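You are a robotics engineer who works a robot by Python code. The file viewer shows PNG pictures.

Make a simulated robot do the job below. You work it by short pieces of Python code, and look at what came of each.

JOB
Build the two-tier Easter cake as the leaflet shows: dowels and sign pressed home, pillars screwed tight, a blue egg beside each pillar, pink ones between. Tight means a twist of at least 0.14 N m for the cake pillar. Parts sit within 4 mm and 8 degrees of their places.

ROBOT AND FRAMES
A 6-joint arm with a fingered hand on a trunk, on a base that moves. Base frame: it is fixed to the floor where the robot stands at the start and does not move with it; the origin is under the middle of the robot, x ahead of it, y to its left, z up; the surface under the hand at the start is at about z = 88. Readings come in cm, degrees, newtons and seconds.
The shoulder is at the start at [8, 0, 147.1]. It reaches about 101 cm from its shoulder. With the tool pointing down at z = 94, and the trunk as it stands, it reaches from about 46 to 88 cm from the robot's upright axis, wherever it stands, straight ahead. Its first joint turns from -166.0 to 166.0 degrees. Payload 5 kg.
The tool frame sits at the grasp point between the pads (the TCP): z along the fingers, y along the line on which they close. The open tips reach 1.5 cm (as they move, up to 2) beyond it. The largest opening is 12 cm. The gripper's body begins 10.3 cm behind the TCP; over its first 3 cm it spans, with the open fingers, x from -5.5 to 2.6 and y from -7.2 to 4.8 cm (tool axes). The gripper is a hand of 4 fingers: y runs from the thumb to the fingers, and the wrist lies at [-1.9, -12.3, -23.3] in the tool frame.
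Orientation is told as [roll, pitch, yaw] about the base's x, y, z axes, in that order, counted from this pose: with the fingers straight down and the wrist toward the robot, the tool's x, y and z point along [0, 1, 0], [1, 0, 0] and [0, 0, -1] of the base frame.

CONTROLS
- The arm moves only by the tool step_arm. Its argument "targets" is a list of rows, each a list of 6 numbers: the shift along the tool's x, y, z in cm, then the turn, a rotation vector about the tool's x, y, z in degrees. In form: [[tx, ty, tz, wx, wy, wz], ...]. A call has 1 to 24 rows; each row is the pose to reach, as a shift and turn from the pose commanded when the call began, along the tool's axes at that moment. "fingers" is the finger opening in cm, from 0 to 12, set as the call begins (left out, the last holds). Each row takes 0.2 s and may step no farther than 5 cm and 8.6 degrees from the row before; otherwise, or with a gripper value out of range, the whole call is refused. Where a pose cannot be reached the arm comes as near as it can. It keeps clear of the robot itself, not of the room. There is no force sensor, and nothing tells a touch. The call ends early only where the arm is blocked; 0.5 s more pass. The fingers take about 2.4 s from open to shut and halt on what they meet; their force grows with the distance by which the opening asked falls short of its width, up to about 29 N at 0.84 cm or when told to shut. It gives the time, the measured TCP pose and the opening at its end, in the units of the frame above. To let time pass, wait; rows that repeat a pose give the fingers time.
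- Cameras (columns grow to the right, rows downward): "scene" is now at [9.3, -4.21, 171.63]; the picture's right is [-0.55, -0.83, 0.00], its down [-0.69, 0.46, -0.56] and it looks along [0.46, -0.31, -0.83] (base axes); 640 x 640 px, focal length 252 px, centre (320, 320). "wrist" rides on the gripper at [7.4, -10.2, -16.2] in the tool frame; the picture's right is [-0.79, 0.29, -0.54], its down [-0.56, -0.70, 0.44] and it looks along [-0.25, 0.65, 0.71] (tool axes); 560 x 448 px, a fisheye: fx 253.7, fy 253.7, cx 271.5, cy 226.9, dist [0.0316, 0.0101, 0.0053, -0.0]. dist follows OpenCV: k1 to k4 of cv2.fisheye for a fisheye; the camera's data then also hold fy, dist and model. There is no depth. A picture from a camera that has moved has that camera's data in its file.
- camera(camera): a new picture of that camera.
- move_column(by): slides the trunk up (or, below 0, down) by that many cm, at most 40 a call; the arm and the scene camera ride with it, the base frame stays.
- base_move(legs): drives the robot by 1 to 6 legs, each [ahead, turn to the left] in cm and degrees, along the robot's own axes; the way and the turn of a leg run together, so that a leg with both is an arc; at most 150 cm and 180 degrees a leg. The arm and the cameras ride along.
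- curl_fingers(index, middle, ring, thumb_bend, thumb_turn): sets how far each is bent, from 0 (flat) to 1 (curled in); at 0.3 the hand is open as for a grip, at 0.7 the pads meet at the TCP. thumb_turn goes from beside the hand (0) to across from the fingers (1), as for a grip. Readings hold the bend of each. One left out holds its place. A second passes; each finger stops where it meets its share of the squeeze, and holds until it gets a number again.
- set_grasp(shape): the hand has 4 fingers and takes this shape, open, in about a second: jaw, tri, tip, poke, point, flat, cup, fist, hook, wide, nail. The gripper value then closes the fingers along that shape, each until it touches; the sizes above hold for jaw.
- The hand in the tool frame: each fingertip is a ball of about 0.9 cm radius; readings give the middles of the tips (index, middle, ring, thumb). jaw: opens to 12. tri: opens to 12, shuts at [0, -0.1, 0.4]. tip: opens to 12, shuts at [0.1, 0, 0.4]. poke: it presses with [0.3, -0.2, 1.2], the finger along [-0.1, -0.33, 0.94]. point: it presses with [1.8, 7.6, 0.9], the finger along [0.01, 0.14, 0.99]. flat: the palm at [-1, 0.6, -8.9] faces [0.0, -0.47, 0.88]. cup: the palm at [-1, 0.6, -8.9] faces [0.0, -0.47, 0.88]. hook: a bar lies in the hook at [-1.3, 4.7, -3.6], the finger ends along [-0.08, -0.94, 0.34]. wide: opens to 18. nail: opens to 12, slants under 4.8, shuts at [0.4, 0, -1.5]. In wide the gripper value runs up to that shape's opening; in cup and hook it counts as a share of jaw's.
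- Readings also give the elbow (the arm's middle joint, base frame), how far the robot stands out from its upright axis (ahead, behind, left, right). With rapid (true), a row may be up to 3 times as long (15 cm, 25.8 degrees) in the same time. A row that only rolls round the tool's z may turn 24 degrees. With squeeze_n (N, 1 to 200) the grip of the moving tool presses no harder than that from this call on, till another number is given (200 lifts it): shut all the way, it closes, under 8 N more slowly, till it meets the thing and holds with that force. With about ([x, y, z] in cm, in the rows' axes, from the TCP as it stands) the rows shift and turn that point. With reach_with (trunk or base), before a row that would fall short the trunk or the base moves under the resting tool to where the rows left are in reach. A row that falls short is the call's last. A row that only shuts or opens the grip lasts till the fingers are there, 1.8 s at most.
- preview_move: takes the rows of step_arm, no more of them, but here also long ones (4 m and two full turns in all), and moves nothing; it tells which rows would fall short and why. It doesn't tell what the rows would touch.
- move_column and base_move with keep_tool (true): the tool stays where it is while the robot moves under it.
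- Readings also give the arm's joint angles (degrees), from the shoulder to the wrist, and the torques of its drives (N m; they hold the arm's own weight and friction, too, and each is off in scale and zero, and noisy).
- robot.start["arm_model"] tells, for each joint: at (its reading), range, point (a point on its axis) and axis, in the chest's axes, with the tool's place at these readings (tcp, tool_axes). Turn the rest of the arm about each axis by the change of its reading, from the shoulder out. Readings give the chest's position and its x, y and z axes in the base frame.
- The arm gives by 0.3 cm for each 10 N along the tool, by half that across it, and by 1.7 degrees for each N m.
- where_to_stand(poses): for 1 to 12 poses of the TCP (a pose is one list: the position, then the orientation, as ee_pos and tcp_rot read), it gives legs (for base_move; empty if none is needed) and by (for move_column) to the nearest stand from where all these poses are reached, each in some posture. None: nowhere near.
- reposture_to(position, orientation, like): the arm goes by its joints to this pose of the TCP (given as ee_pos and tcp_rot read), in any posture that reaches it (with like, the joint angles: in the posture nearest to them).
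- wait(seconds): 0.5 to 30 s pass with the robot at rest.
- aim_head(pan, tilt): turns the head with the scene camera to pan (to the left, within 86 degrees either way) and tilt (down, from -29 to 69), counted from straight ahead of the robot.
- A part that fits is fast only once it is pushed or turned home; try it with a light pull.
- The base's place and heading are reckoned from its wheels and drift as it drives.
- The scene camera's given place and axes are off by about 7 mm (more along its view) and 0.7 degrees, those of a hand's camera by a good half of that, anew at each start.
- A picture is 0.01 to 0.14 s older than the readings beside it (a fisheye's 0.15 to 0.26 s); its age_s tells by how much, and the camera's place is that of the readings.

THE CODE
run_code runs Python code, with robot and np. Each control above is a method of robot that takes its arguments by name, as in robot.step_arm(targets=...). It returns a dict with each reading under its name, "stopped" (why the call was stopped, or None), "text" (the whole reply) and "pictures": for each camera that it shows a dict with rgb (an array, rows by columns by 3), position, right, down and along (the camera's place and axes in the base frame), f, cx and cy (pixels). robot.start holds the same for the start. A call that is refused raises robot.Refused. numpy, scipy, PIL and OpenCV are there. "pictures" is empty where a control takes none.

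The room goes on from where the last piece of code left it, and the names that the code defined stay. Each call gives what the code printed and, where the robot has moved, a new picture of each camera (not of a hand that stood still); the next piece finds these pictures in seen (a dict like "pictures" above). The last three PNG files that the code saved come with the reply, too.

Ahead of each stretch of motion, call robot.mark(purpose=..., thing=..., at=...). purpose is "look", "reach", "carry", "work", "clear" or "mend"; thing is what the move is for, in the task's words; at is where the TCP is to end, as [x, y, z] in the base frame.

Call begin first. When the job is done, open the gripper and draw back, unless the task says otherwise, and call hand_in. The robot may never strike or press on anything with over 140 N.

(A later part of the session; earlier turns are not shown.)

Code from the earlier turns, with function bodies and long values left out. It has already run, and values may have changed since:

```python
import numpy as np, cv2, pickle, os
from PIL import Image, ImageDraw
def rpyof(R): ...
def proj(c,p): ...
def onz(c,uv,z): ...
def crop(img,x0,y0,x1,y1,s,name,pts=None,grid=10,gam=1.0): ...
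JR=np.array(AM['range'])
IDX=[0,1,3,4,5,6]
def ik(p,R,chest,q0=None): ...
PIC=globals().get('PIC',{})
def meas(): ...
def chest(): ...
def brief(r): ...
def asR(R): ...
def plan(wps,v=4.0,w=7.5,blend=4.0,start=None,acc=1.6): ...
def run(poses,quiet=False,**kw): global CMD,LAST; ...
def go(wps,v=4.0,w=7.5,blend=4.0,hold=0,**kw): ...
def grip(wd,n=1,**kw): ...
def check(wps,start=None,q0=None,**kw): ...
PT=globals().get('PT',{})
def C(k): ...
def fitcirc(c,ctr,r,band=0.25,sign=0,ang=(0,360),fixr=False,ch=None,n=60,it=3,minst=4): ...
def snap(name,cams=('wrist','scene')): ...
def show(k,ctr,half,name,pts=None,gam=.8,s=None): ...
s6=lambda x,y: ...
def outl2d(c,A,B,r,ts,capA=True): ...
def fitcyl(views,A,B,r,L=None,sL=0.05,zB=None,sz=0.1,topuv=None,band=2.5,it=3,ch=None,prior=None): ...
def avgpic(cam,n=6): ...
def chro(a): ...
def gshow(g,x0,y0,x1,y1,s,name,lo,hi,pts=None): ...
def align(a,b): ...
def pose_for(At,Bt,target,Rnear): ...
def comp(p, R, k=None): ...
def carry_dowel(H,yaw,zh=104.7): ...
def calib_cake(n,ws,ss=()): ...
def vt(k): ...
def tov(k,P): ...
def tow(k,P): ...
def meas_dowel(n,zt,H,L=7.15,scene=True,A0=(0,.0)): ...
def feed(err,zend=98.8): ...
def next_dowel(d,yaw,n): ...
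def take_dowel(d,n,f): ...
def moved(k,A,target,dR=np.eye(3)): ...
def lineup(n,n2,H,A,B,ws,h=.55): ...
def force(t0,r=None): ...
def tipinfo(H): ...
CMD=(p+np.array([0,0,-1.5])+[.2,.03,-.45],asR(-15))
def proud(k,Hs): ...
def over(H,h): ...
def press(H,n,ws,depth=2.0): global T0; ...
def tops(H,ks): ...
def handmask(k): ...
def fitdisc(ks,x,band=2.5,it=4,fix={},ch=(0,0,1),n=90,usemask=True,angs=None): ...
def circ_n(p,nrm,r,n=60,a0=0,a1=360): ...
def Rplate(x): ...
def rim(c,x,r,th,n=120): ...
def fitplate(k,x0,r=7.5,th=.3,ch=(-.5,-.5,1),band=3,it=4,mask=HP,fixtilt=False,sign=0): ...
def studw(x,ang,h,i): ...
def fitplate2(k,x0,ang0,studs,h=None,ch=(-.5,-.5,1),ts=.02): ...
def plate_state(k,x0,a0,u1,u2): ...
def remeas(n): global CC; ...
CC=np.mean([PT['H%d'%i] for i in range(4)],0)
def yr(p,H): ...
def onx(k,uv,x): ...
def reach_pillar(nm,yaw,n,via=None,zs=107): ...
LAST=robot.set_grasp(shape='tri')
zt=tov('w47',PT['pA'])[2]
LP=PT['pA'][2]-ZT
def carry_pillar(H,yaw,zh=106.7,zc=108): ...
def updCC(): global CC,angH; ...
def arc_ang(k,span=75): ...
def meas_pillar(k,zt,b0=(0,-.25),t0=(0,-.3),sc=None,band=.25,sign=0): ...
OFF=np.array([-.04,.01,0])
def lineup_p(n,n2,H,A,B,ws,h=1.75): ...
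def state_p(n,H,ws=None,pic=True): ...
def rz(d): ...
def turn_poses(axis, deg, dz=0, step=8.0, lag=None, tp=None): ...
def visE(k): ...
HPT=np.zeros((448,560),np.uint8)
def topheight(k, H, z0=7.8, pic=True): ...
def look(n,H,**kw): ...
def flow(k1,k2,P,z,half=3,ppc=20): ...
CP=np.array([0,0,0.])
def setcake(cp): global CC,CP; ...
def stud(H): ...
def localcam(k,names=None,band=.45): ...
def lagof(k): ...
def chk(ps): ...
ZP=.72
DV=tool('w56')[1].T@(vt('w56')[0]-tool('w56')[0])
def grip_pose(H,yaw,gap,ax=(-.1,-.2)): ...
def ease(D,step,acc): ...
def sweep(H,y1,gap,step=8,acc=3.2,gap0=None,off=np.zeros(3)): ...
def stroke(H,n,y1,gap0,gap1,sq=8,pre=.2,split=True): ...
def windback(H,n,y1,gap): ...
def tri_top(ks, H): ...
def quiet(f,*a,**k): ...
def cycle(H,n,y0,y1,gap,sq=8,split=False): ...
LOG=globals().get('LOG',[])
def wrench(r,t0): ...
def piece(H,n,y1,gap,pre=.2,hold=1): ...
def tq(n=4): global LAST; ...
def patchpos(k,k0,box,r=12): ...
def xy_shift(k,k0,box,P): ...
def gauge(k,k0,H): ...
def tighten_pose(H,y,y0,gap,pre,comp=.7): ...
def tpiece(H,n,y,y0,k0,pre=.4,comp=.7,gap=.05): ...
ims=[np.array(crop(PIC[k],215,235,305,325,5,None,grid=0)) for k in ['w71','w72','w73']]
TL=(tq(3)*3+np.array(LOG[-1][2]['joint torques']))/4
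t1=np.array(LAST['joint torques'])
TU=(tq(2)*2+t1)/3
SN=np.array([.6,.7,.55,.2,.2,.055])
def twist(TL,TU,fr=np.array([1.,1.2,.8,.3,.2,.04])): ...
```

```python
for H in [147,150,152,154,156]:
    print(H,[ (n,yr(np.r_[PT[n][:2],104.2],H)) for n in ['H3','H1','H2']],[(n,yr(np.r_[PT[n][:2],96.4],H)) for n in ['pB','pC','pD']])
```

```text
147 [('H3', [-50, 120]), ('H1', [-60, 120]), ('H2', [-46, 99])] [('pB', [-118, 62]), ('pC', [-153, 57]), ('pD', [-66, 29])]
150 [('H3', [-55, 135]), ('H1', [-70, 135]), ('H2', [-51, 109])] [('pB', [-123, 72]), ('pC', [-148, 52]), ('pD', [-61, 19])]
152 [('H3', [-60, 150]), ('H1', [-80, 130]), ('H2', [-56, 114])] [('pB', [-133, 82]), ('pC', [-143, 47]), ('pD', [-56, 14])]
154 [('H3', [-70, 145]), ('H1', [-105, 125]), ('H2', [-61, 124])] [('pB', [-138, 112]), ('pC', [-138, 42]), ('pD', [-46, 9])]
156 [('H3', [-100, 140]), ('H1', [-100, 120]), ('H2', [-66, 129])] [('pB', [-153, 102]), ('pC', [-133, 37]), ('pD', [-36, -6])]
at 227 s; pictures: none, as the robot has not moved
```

```python
robot.mark(purpose="clear",thing="pillar",at=[float(CMD[0][0]),float(CMD[0][1]),float(CMD[0][2]+8.7)])
z0=LAST['chest position'][2]
LAST=robot.move_column(by=8.7);brief(LAST);print(LAST['chest position'],LAST['trunk travel left (down, up)'])
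CMD=(CMD[0]+[0,0,8.7],CMD[1]);print(CMD[0])
tgt=PT['pB']-asR(35)@np.array([0,.2,0]);tgt[2]=PT['pB'][2]-.7
check([([tgt[0]+1.5,tgt[1]+6,107],28),([tgt[0],tgt[1],103],35),(tgt,35,2.2)])
show('s64',[50,-73,93],30,'a.png',gam=1)
```

```text
t 228.2 pos [65.0, -7.69, 112.3] rot [-0.1, -0.1, -63.8] w 4.55 q [-43.2, 47.6, 0.0, 56.3, -38.4, -107.2, 89.3] stop None
[-3.82, -35.78, 155.72] [-83.7, 0.3]
[ 65.04  -7.74 112.56]
rows 21 ik err 0.00 max joint step 11 margin 7 q [ 39.  22.   0.  75.  37. -90. -79.]
at 228 s; pictures: scene, wrist, a.png
```

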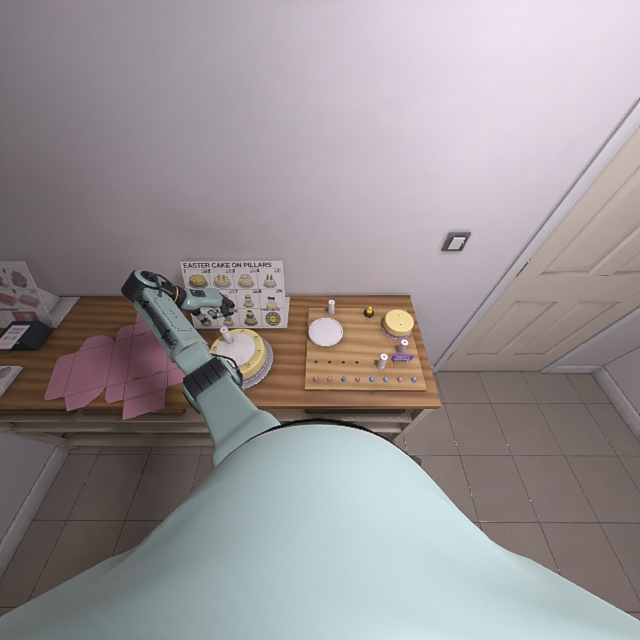

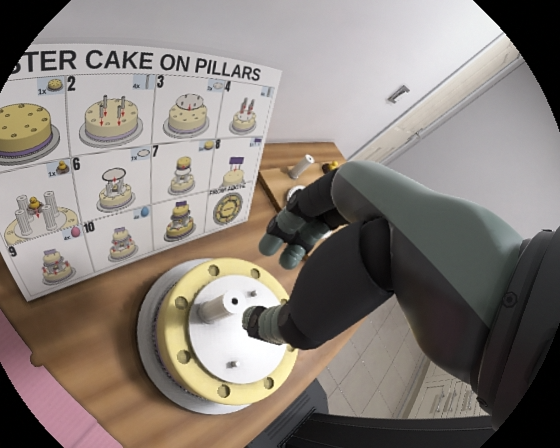

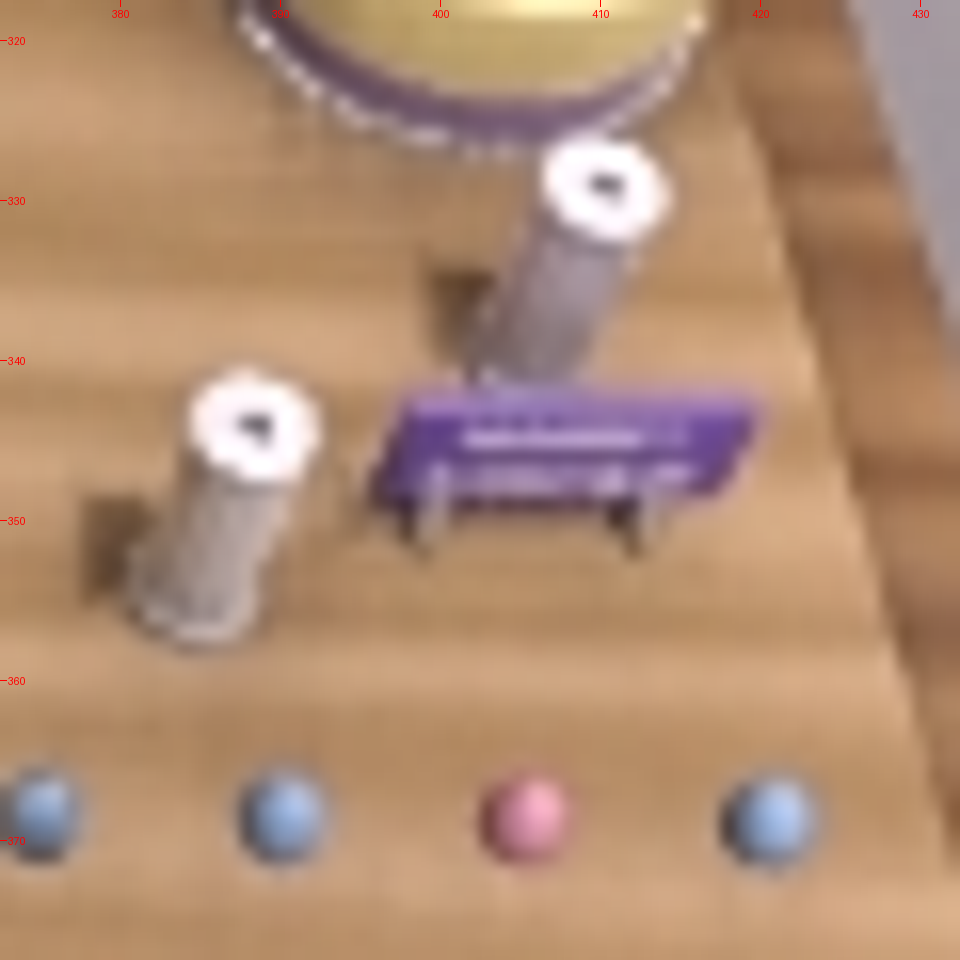

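```python
snap('75');localcam('w75');topheight('w75','H0',pic=False)
f=reach_pillar('pB',35,'76',via=[([tgt[0]+1.5,tgt[1]+6,107],28)],zs=106)
```

```text
w75 hollows 5 cake pose [ 0.1   0.08 -0.07] change [ 0.1   0.08 -0.01] rms 0.13 dz -0.02
  gap by sight 0.16 side px [0.19 0.4 ] r 0.34 | gap by hand 8.22 top vt [ 2.47 -3.7  -0.88] tips [[1.22, 3.22, 0.52], [-1.21, 3.21, 0.49], [-0.03, -3.31, 0.38]] tq [-1.27, -0.11, -0.05]
rows 21 ik err 0.00 max joint step 11 margin 7 q [ 39.  22.   0.  75.  37. -90. -79.]
t 232.8 pos [49.86, -66.61, 96.29] rot [-0.1, 0.1, 35.0] w 4.55 q [39.2, 22.2, 0.0, 74.4, 36.4, -90.0, -79.1] stop None
0.30235198059709556 0.014305518446615595 vt [ 0.1   0.04 -0.89] pred [ 0.09  0.02 -0.89]
at 233 s; pictures: scene, wrist, a.png
```

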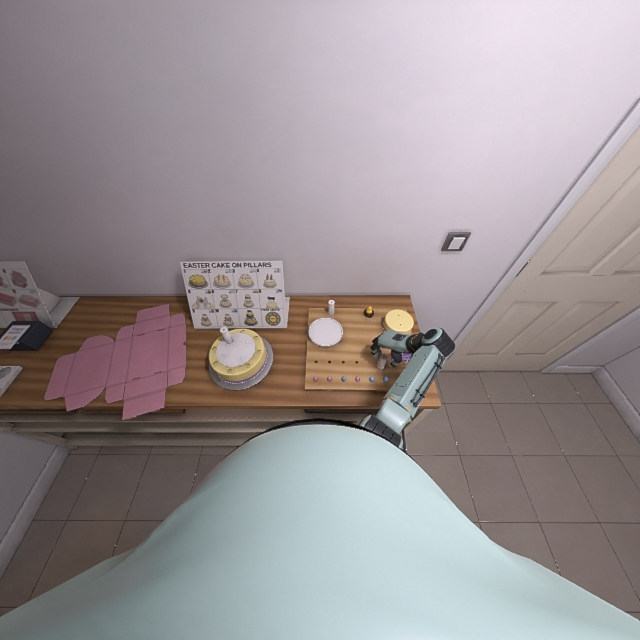

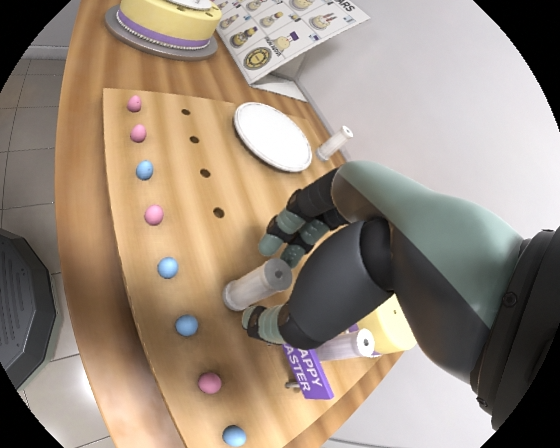

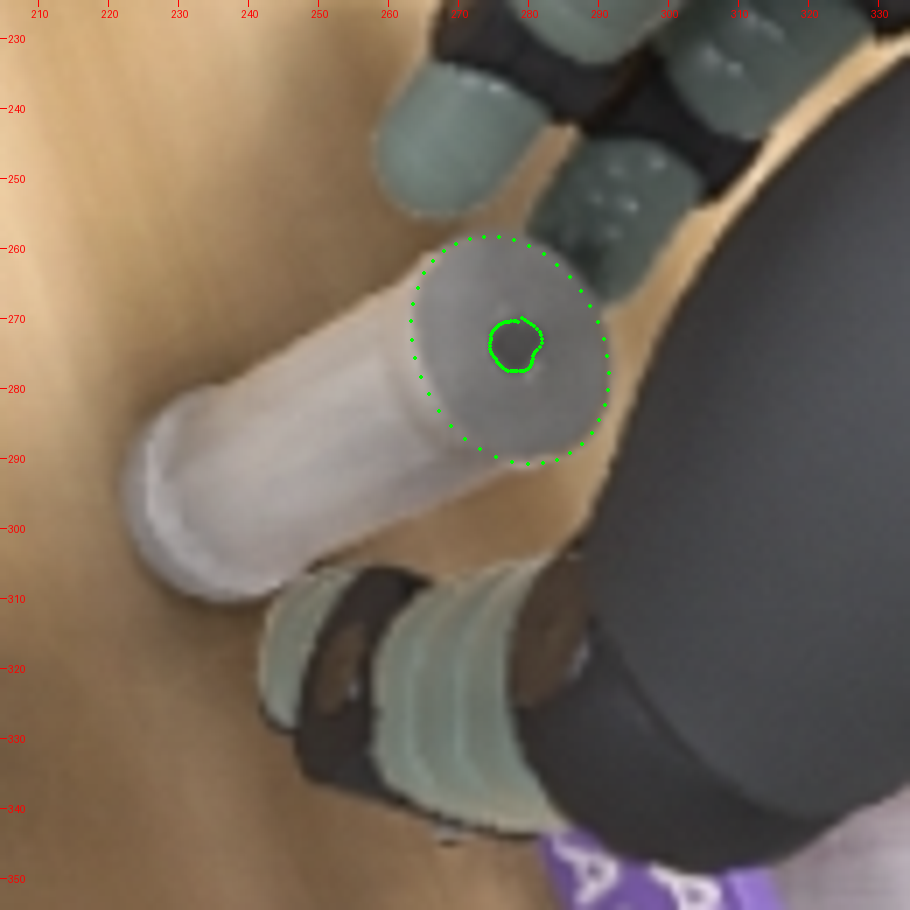

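```python
zt=tov('w76',PT['pB'])[2];print(zt)
grip(0,squeeze_n=10,n=2);snap('77',('wrist',));A,B=meas_pillar('w77',zt,b0=(0,0),t0=(0,-.15));print(LAST['fingertips'],B-A)
wp=carry_pillar('H3',135);check(wp)
```

```text
-0.893905084201109
t 235.1 pos [49.85, -66.61, 96.29] rot [-0.1, 0.1, 35.0] w 1.68 q [39.2, 22.2, 0.0, 74.4, 36.4, -90.0, -79.1] stop None
top [ 0.04 -0.08 -0.89] 0.30 0.024 [-0.01 -0.02 -0.89] 0.025 foot [-0.11 -0.1   6.72] 0.076 58
[[1.13, 1.6, 0.47], [-1.08, 1.58, 0.36], [-3.35, -0.73, -7.29], [-0.02, -1.89, 0.34]] [-0.05  0.17  7.61]
rows 21 ik err 0.20 max joint step 8 margin 0 q [ -27.   50.    0.   42.   35. -106. -109.]
at 235 s; pictures: scene, wrist, a.png
```

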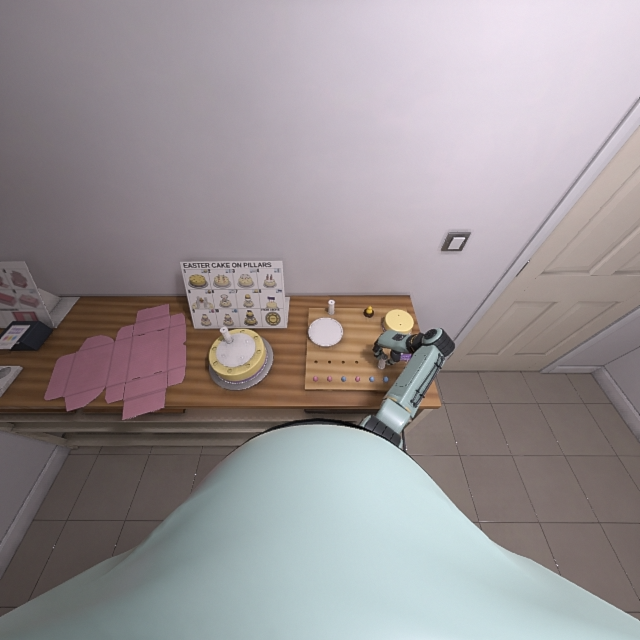

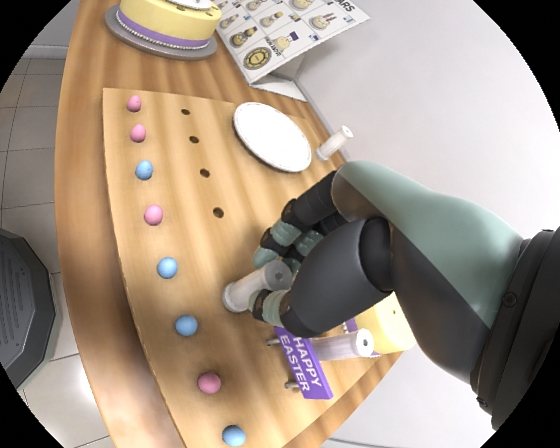

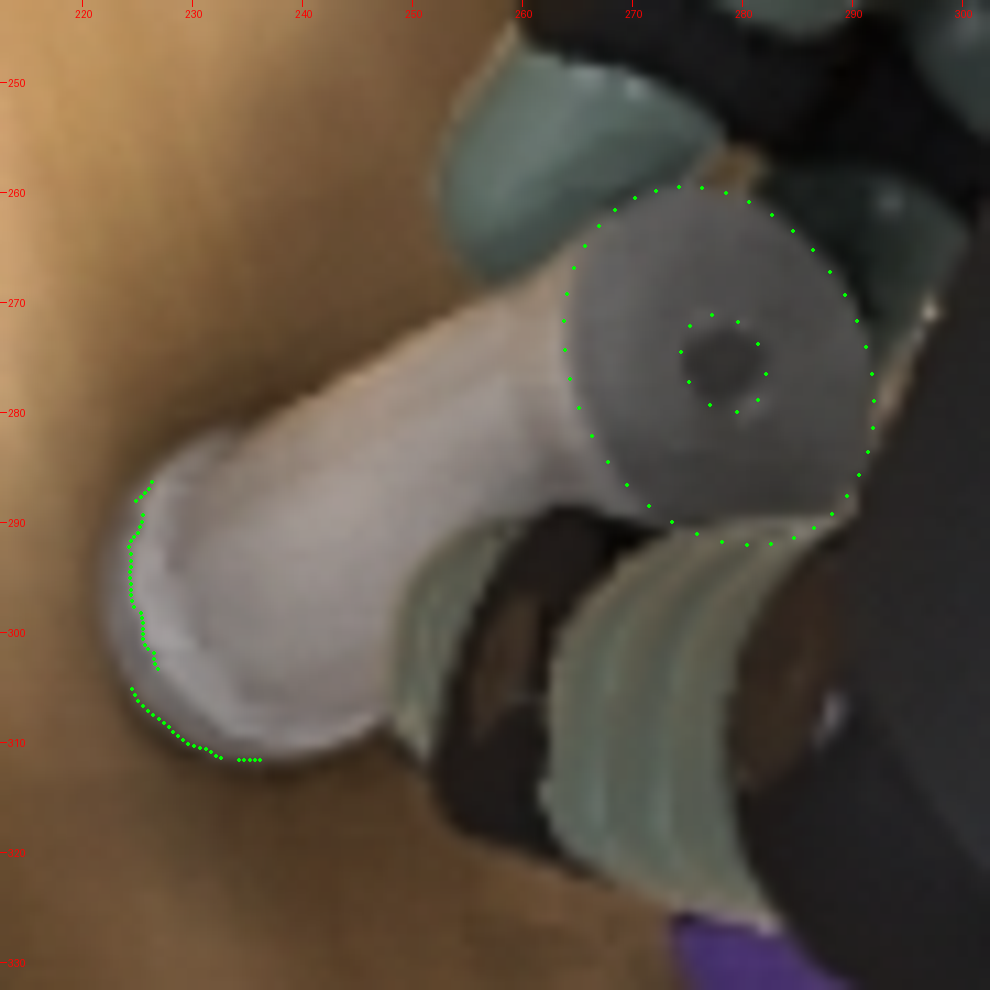

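```python
A,B=meas_pillar('w77',zt,b0=(0.1,-.1),t0=(0,-.05),band=.12)
wp=carry_pillar('H3',132,zh=106.2,zc=107.3);q=check(wp)
ps=plan(wp,blend=3);ok=chk(ps);print(ok)
if ok:
    run(ps+ps[-1:]);snap('78');localcam('w78')
    A,B=meas_pillar('w78',zt,b0=(0.1,-.1),t0=(0,-.1),band=.15,sc='s78');print(A-stud('H3'),B-A)
```

```text
top [ 0.04 -0.08 -0.89] 0.30 0.024 [-0.01 -0.02 -0.89] 0.025 foot [ 0.07 -0.11  6.72] 0.011 49
rows 21 ik err 0.00 max joint step 8 margin 1 q [ -27.   49.    0.   44.   35. -105. -106.]
rows 21 err 0.00 step 8 margin 1 [ -27.   49.    0.   44.   35. -105. -106.]
False
at 235 s; pictures: a.png
```

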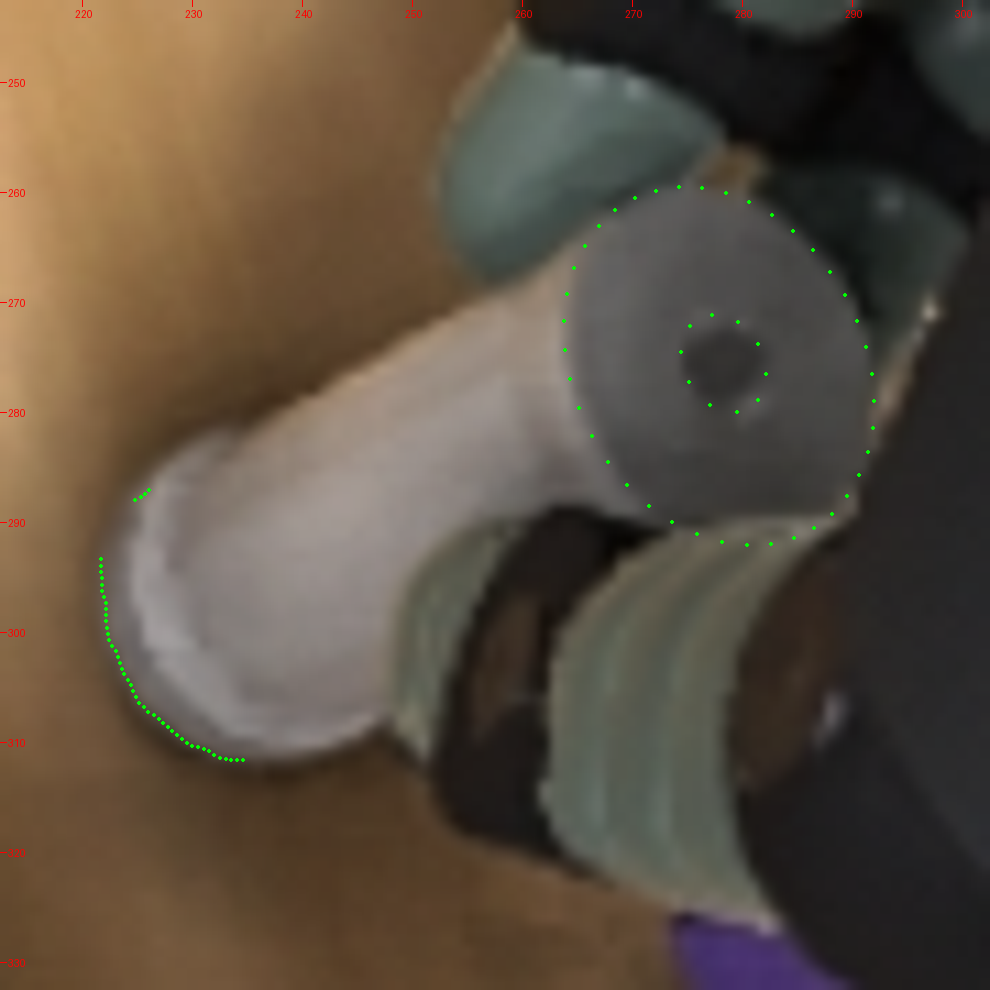

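```python
print(JR[IDX])
def trace(ps):
    q=np.array(LAST['joint angles'])
    for p_,R_ in ps:
        q,e,_=ik(p_,R_,chest(),q);print(p_,round(rpyof(R_)[2]),np.round(q[IDX]),'%.2f'%e)
wp=carry_pillar('H3',127,zh=106.2,zc=107.3)
ps=plan(wp,blend=3);ok=chk(ps);print(ok)
if ok:
    run(ps+ps[-1:]);snap('78');localcam('w78')
    A,B=meas_pillar('w78',zt,b0=(0.07,-.11),t0=(0,-.1),band=.15,sc='s78');print(A-stud('H3'),B-A)
else: trace(ps)
```

```text
[[-164.  164.]
 [ -66.  124.]
 [   2.  147.]
 [-164.  164.]
 [-115.  115.]
 [-172.  172.]]
rows 21 err 0.00 step 8 margin 2 [ -27.   46.    0.   49.   36. -104. -101.]
True
t 239.8 pos [57.57, -5.99, 106.05] rot [0.1, 0.0, 127.1] w 1.6 q [-26.5, 46.0, 0.0, 48.9, 36.4, -104.6, -101.2] stop None
w78 hollows 5 cake pose [ 0.12  0.04 -0.07] change [ 0.02 -0.04  0.  ] rms 0.09 dz -0.10
top [-0.05 -0.03 -0.89] 0.37 0.013 [-0.05 -0.01 -0.89] 0.022 foot [ 0.1  -0.08  6.72] 0.020 60
[-0.29  0.33  1.93] [0.08 0.13 7.61]
at 240 s; pictures: scene, wrist, a.png, b.png
```

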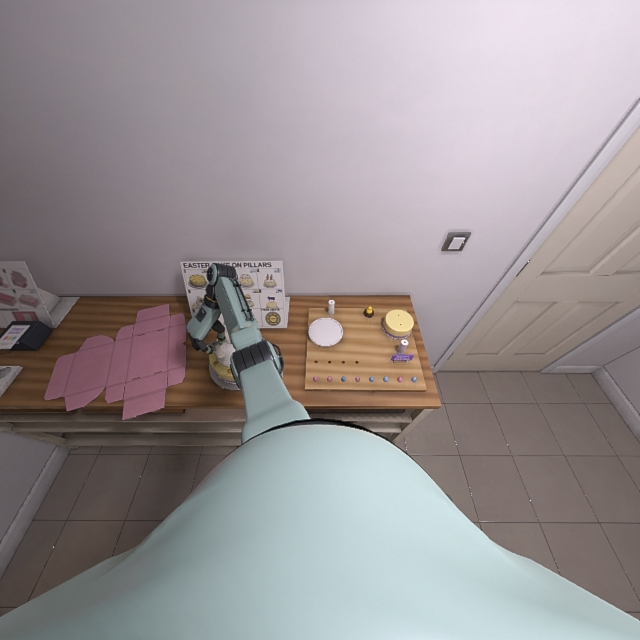

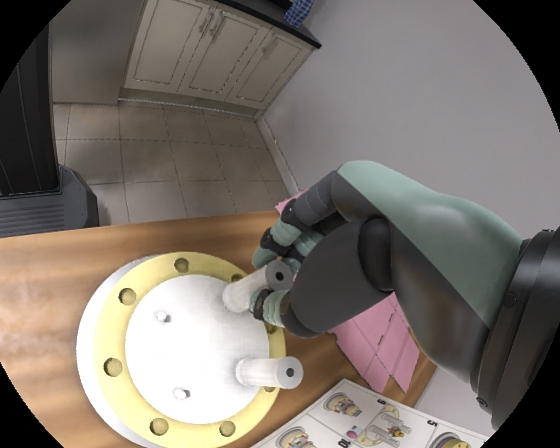

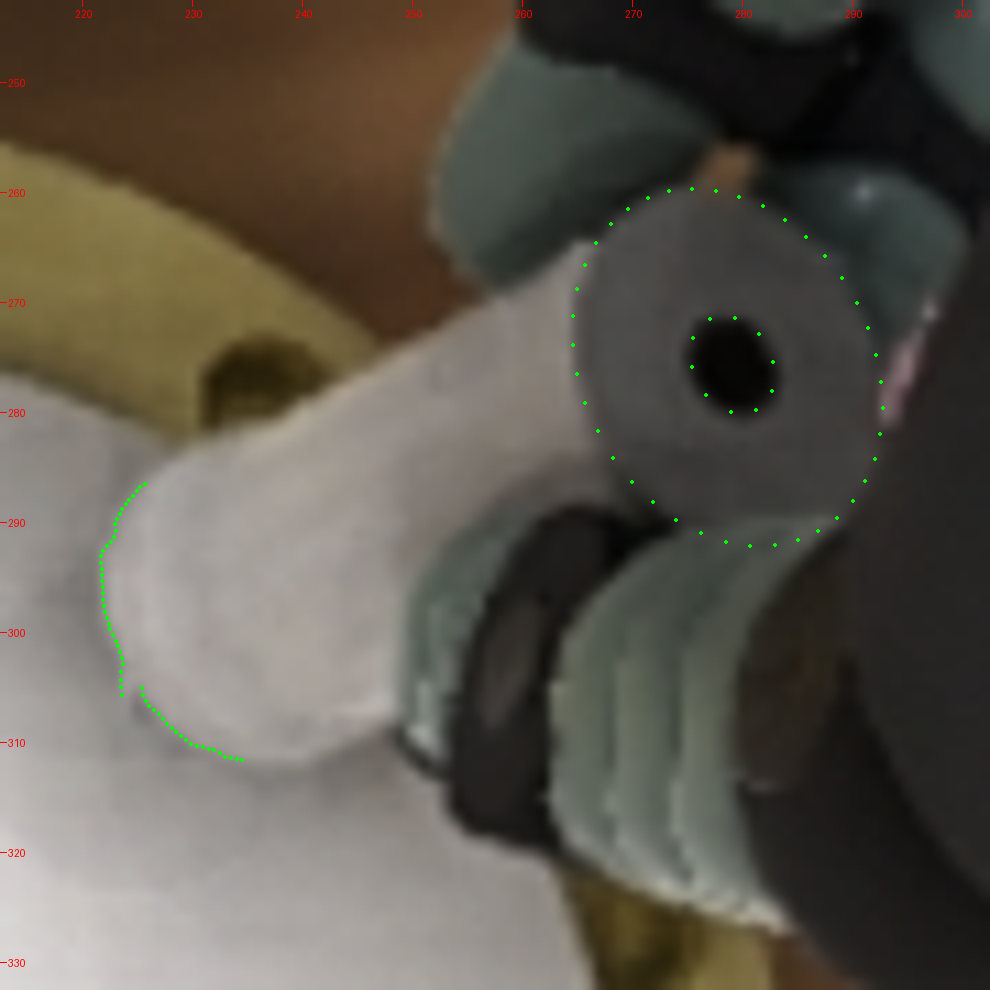

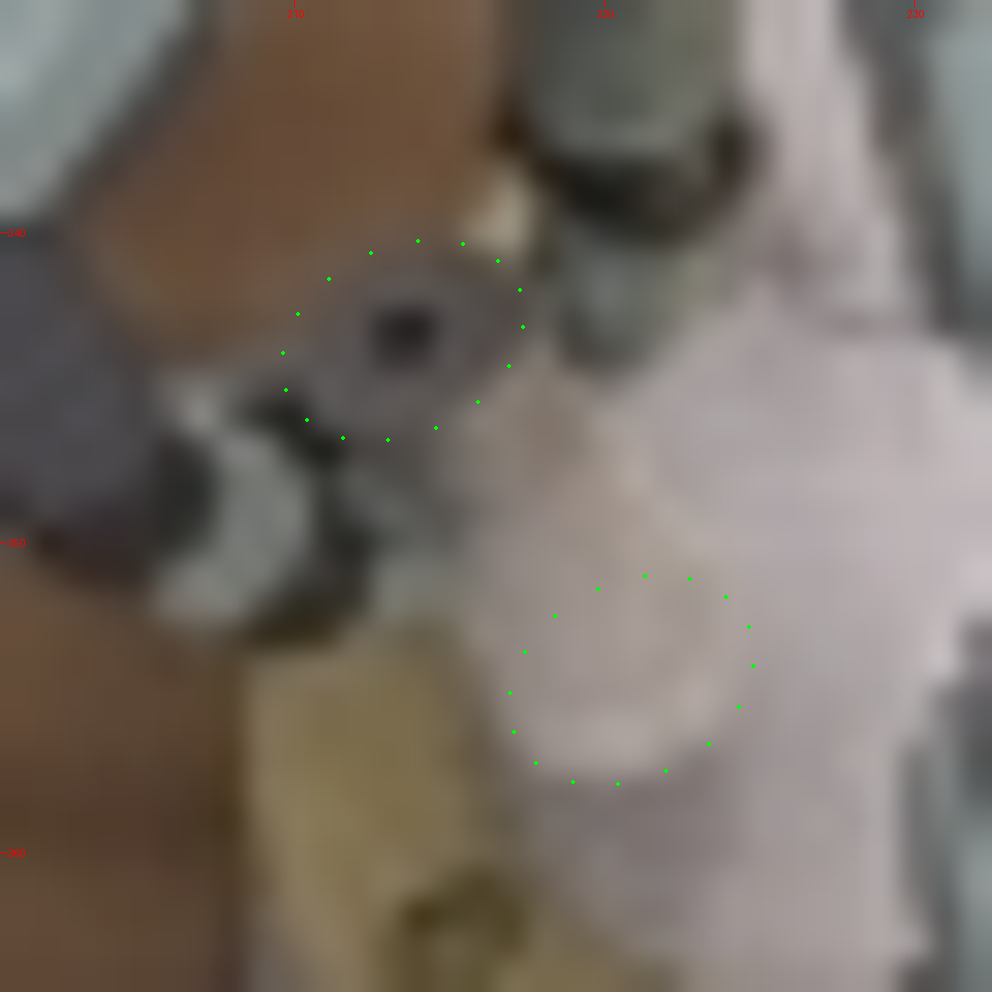

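```python
def trimp(n,n2,H,A,B,h,tilt=True,v=1,meas_=True,f=1.0):
    k='w'+n;At,Bt=tov(k,A),tov(k,B);tg=stud(H)+[0,0,h];tg[:2]=A[:2]+f*(tg[:2]-A[:2])
    go([moved(k,A,tg,align(B-A,np.array([0,0,1.])) if tilt else np.eye(3))],v=v,w=3,hold=1,quiet=True)
    snap(n2,('wrist',));k='w'+n2;localcam(k)
    A,B=tow(k,At),tow(k,Bt);print('carried: A-stud',A-stud(H),'B-A',B-A,'tq',LAST['joint torques'])
    A2,B2=meas_pillar(k,Bt[2],At[:2],Bt[:2],band=.15);print('seen: A-stud',A2-stud(H),'B-A',B2-A2)
    return A,B,A2,B2
A,B,A2,B2=trimp('78','79','H3',A,B,1.6)
```

```text
w79 hollows 5 cake pose [ 0.12 -0.11 -0.13] change [-0.   -0.15 -0.06] rms 0.13 dz 0.06
carried: A-stud [-0.08  0.18  1.88] B-A [-0.01 -0.02  7.61] tq [0.29, 26.5, -1.98, 8.41, 1.28, -0.29, -0.1]
top [-0.02 -0.05 -0.89] 0.37 0.014 [-0.02 -0.02 -0.89] 0.032 foot [ 0.14 -0.08  6.72] 0.016 60
seen: A-stud [-0.12  0.16  1.88] B-A [ 0.01 -0.02  7.61]
at 240 s; pictures: scene, wrist, a.png
```

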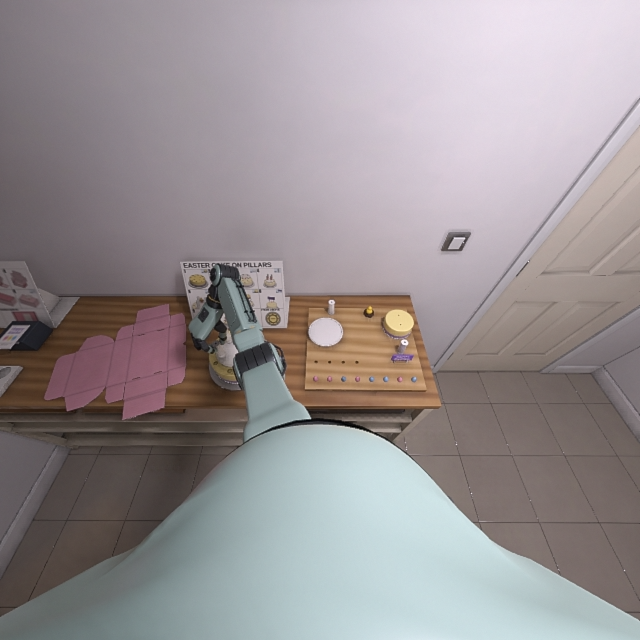

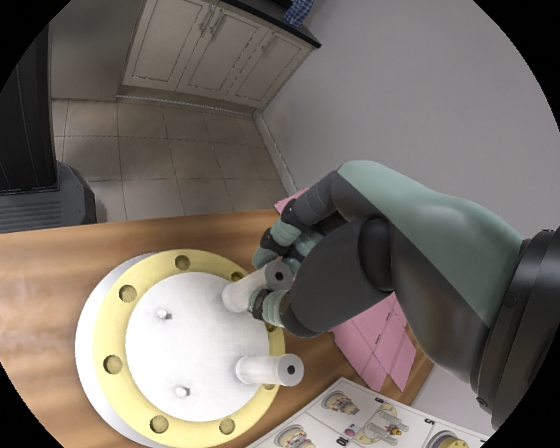

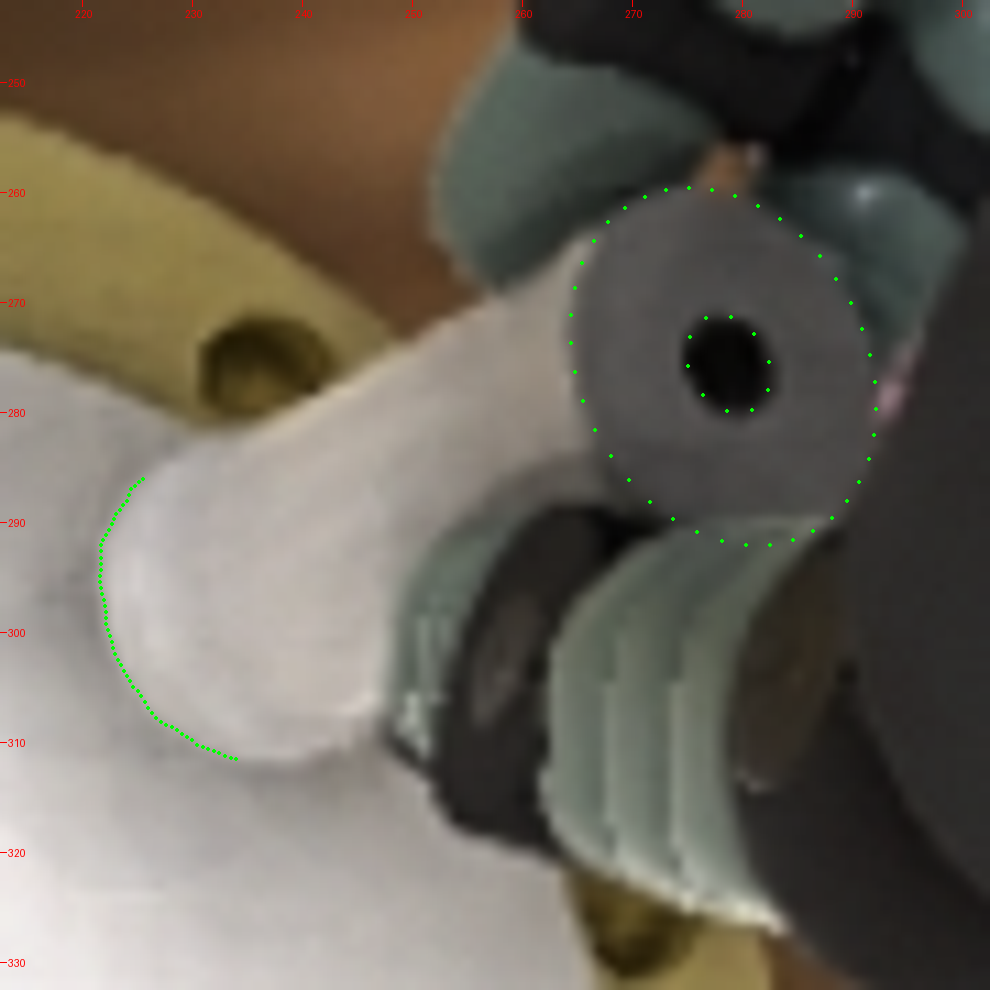

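```python
At,Bt=.5*(tov('w79',A)+tov('w79',A2)),.5*(tov('w79',B)+tov('w79',B2))
snap('80',('wrist',));localcam('w80');A,B=tow('w80',At),tow('w80',Bt);print(A-stud('H3'),B-A)
A,B,A2,B2=trimp('80','81','H3',A,B,1.35,tilt=False)
```

```text
w80 hollows 5 cake pose [ 0.12 -0.12 -0.14] change [ 0.   -0.01 -0.  ] rms 0.13 dz 0.05
[-0.1   0.17  1.87] [-0.   -0.02  7.61]
w81 hollows 5 cake pose [ 0.09 -0.07 -0.1 ] change [-0.03  0.05  0.04] rms 0.09 dz -0.11
carried: A-stud [ 0.06 -0.17  1.21] B-A [ 0.01 -0.02  7.61] tq [0.16, 26.79, -2.54, 9.22, 1.23, -0.41, 0.2]
top [-0.02 -0.05 -0.89] 0.37 0.014 [-0.02 -0.02 -0.89] 0.036 foot [ 0.14 -0.06  6.72] 0.013 59
seen: A-stud [ 0.02 -0.17  1.21] B-A [ 0.04 -0.04  7.61]
at 241 s; pictures: scene, wrist, a.png
```

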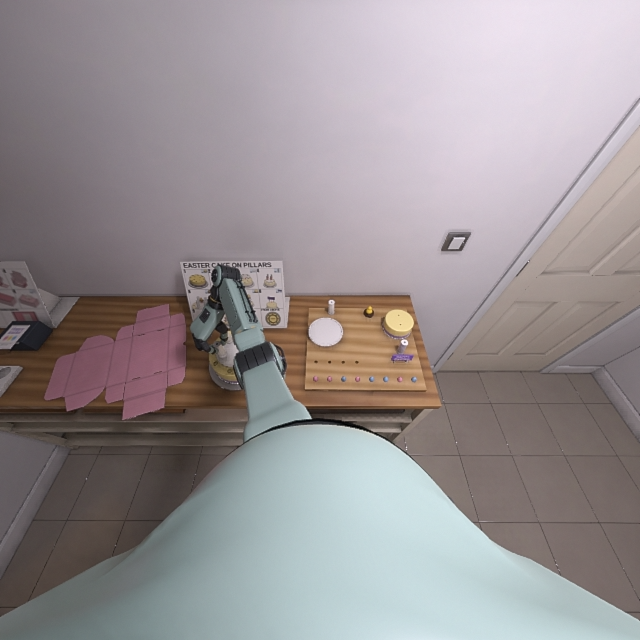

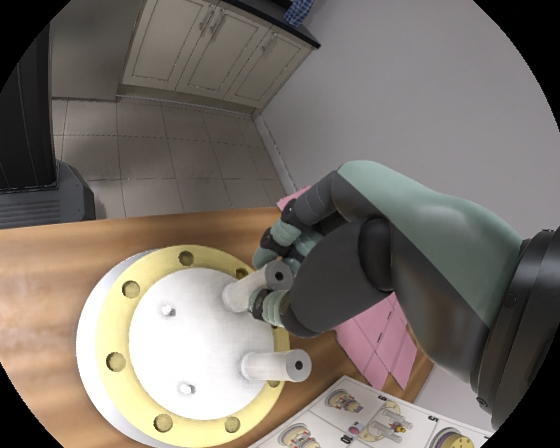

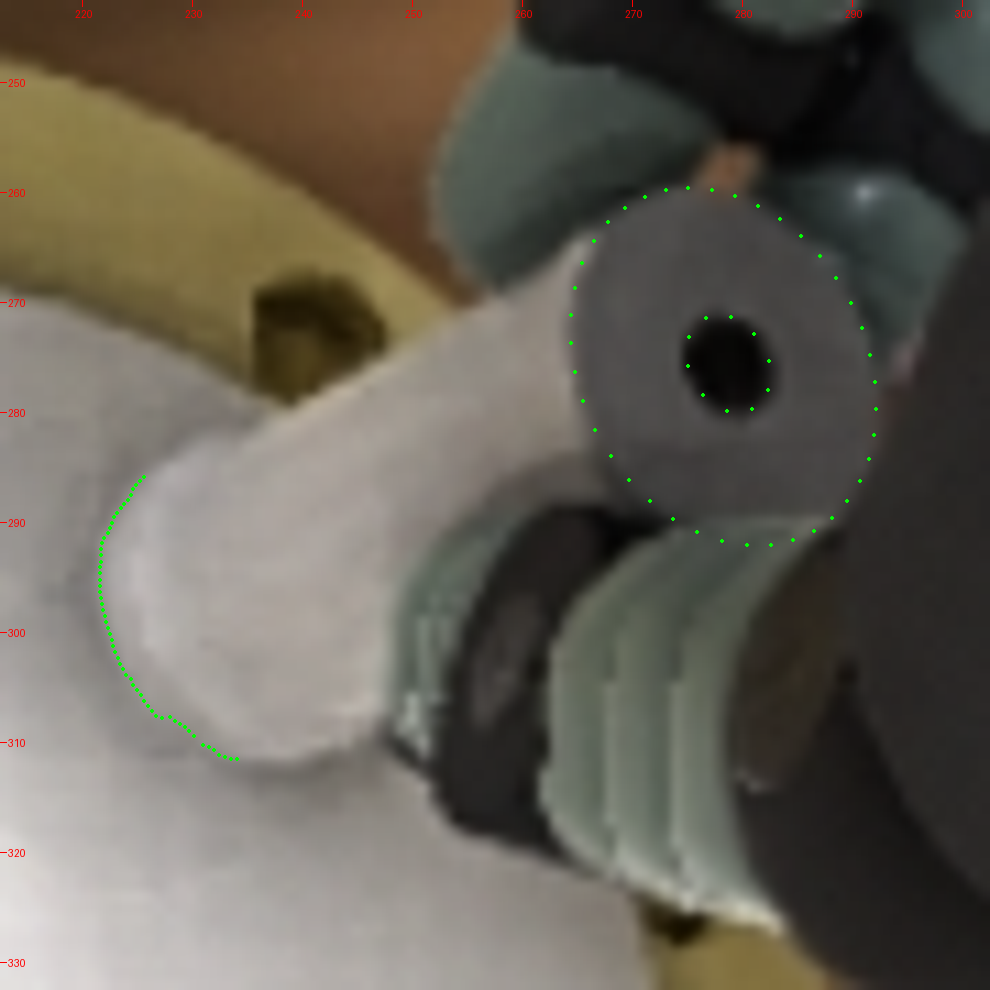

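```python
T0=np.array(LAST['joint torques']);p0=CMD[0].copy();d=np.array([-.04,.14,0])
run([(p0+d+[0,0,-.05],CMD[1]),(p0+d+[0,0,-.25],CMD[1]),(p0+d+[0,0,-.5],CMD[1]),(p0+d+[0,0,-.5],CMD[1])],quiet=True)
def statep(n,H,At,Bt):
    snap(n,('wrist',));k='w'+n;localcam(k);A,B=tow(k,At),tow(k,Bt);print('carried: A-stud',A-stud(H),'B-A',B-A,'F',force(T0),'cmd-meas',CMD[0]-meas()[0])
    A2,B2=meas_pillar(k,Bt[2],At[:2],Bt[:2],band=.15);print('seen: A-stud',A2-stud(H),'B-A',B2-A2);return A2,B2
A2,B2=statep('82','H3',At,Bt)
```

```text
w82 hollows 5 cake pose [ 0.01 -0.05 -0.04] change [-0.08  0.02  0.06] rms 0.06 dz -0.04
carried: A-stud [ 0.1  -0.04  0.74] B-A [ 0.01 -0.02  7.61] F [0.19 0.18 1.89] cmd-meas [0.14 0.05 0.07]
top [-0.02 -0.06 -0.89] 0.38 0.012 [-0.02 -0.03 -0.89] 0.037 foot [0.06 0.   6.72] 0.018 50
seen: A-stud [0.1  0.06 0.74] B-A [ 0.01 -0.13  7.61]
at 242 s; pictures: scene, wrist, a.png
```

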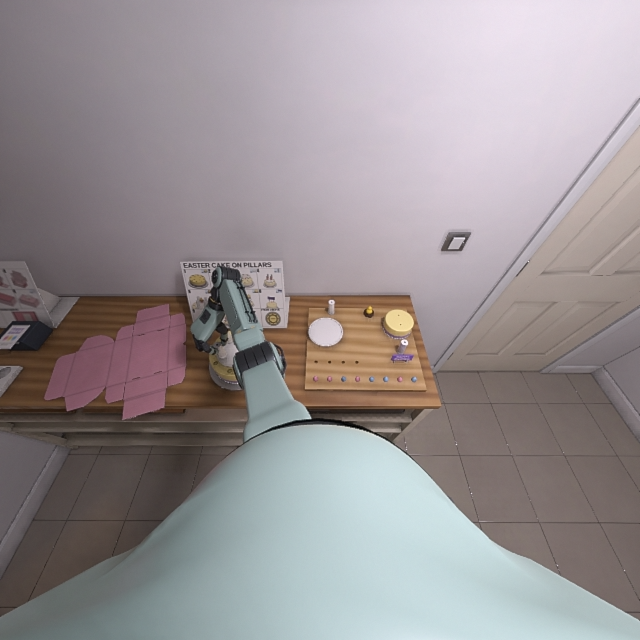

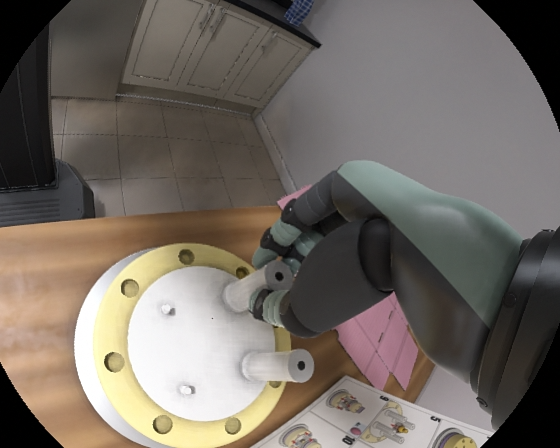

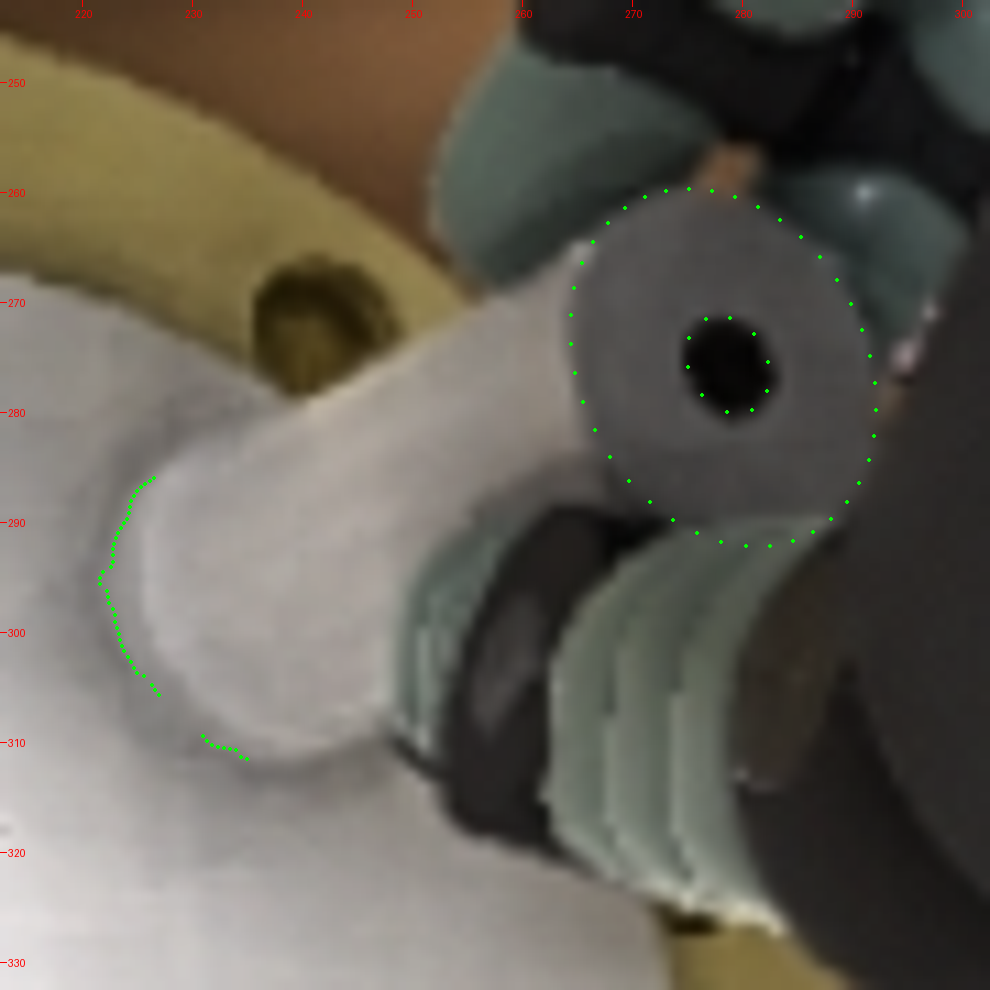

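```python
p0=CMD[0].copy();d=np.array([-.07,0,0])
run([(p0+d+[0,0,-.25],CMD[1]),(p0+d+[0,0,-.5],CMD[1]),(p0+d+[0,0,-.62],CMD[1]),(p0+d+[0,0,-.62],CMD[1])],quiet=True)
A2,B2=statep('83','H3',At,Bt);print(LAST['joint torques'],T0);print(CMD[0],rpyof(CMD[1]),grip_pose('H3',127,.38-.25,ax=(-.02,-.05)),DV)
```

```text
w83 hollows 5 cake pose [ 0.02 -0.07 -0.12] change [ 0.01 -0.02 -0.08] rms 0.08 dz 0.00
carried: A-stud [-0.01  0.04  0.18] B-A [ 0.   -0.01  7.61] F [0.18 0.31 5.04] cmd-meas [0.06 0.06 0.03]
top [-0.08  0.02 -0.89] 0.37 0.009 [-0.08  0.03 -0.89] 0.025 foot [ 0.16 -0.04  6.72] 0.014 43
seen: A-stud [-0.06  0.04  0.18] B-A [0.06 0.05 7.61]
[0.27, 24.1, -1.29, 7.17, 0.69, -0.39, -0.12] [ 0.16 26.79 -2.54  9.22  1.23 -0.41  0.2 ]
[ 57.78  -6.58 104.23] [ -1.08  -0.42 127.  ] (array([ 57.73,  -6.58, 104.31]), array([[-0.8, -0.6,  0. ],
       [-0.6,  0.8,  0. ],
       [ 0. ,  0. , -1. ]])) [-0.02  0.19  0.  ]
at 243 s; pictures: scene, wrist, a.png
```

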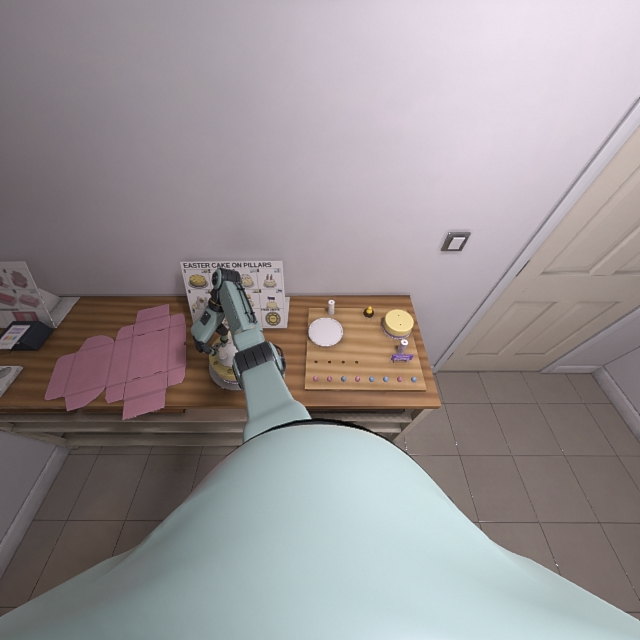

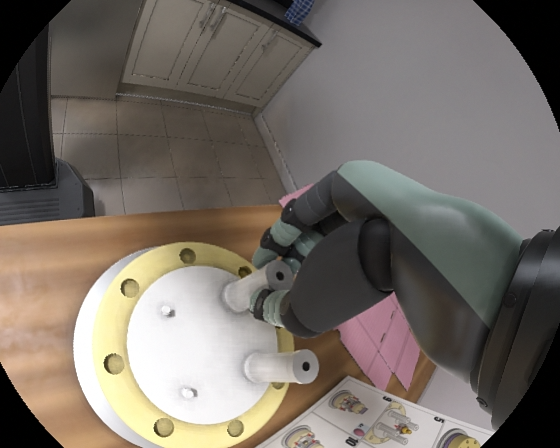

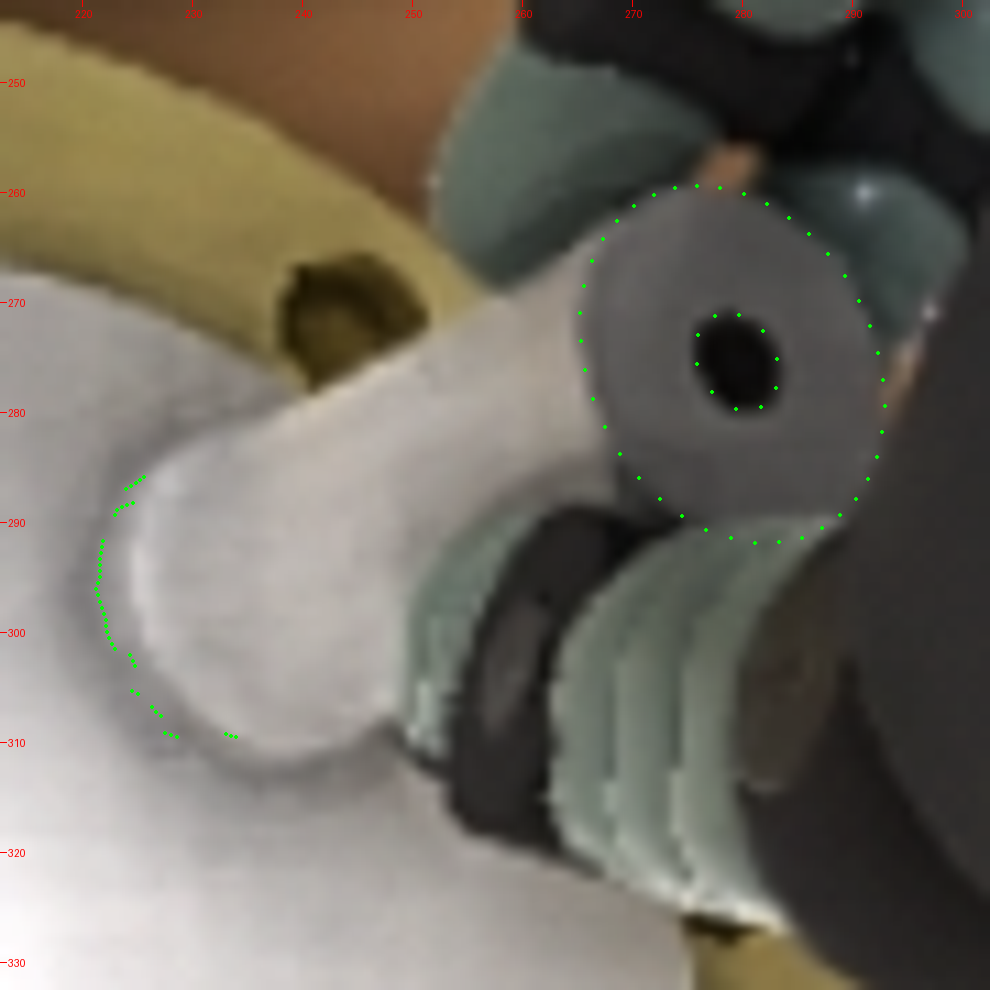

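```python
robot.mark(purpose="work",thing="pillar",at=[57.6,-6.3,104.1])
ax=.5*(tow('w83',Bt)+stud('H3'));lag=np.array([.1,0.0,0])
ps=turn_poses(stud('H3'),-222,dz=-.03,lag=lag);ok=chk(ps)
ps2=None
if ok:
    run(ps+ps[-1:]);look('84','H3');print(force(T0))
```

```text
rows 30 err 0.00 step 10 margin 4 [ -46.   54.    0.   29.  -27. -110.  130.]
t 249.9 pos [57.55, -6.29, 104.14] rot [-0.7, -0.7, -94.9] w 1.47 q [-46.2, 53.2, 0.0, 31.3, -27.5, -110.9, 130.0] stop None
w84 hollows 5 cake pose [-0.12 -0.03 -1.25] change [-0.15  0.04 -1.13] rms 0.17 dz -0.03
  gap by sight 0.35 side px [-0.16 -0.31] r 0.37 | gap by hand 0.11 top vt [-0.1  -0.02 -0.89] tips [[1.1, 1.6, 0.54], [-1.21, 1.58, 0.53], [0.01, -1.98, 0.36]] tq [-0.48, -0.72, -0.12]
[0.13 3.52 1.29]
at 250 s; pictures: scene, wrist, a.png
```

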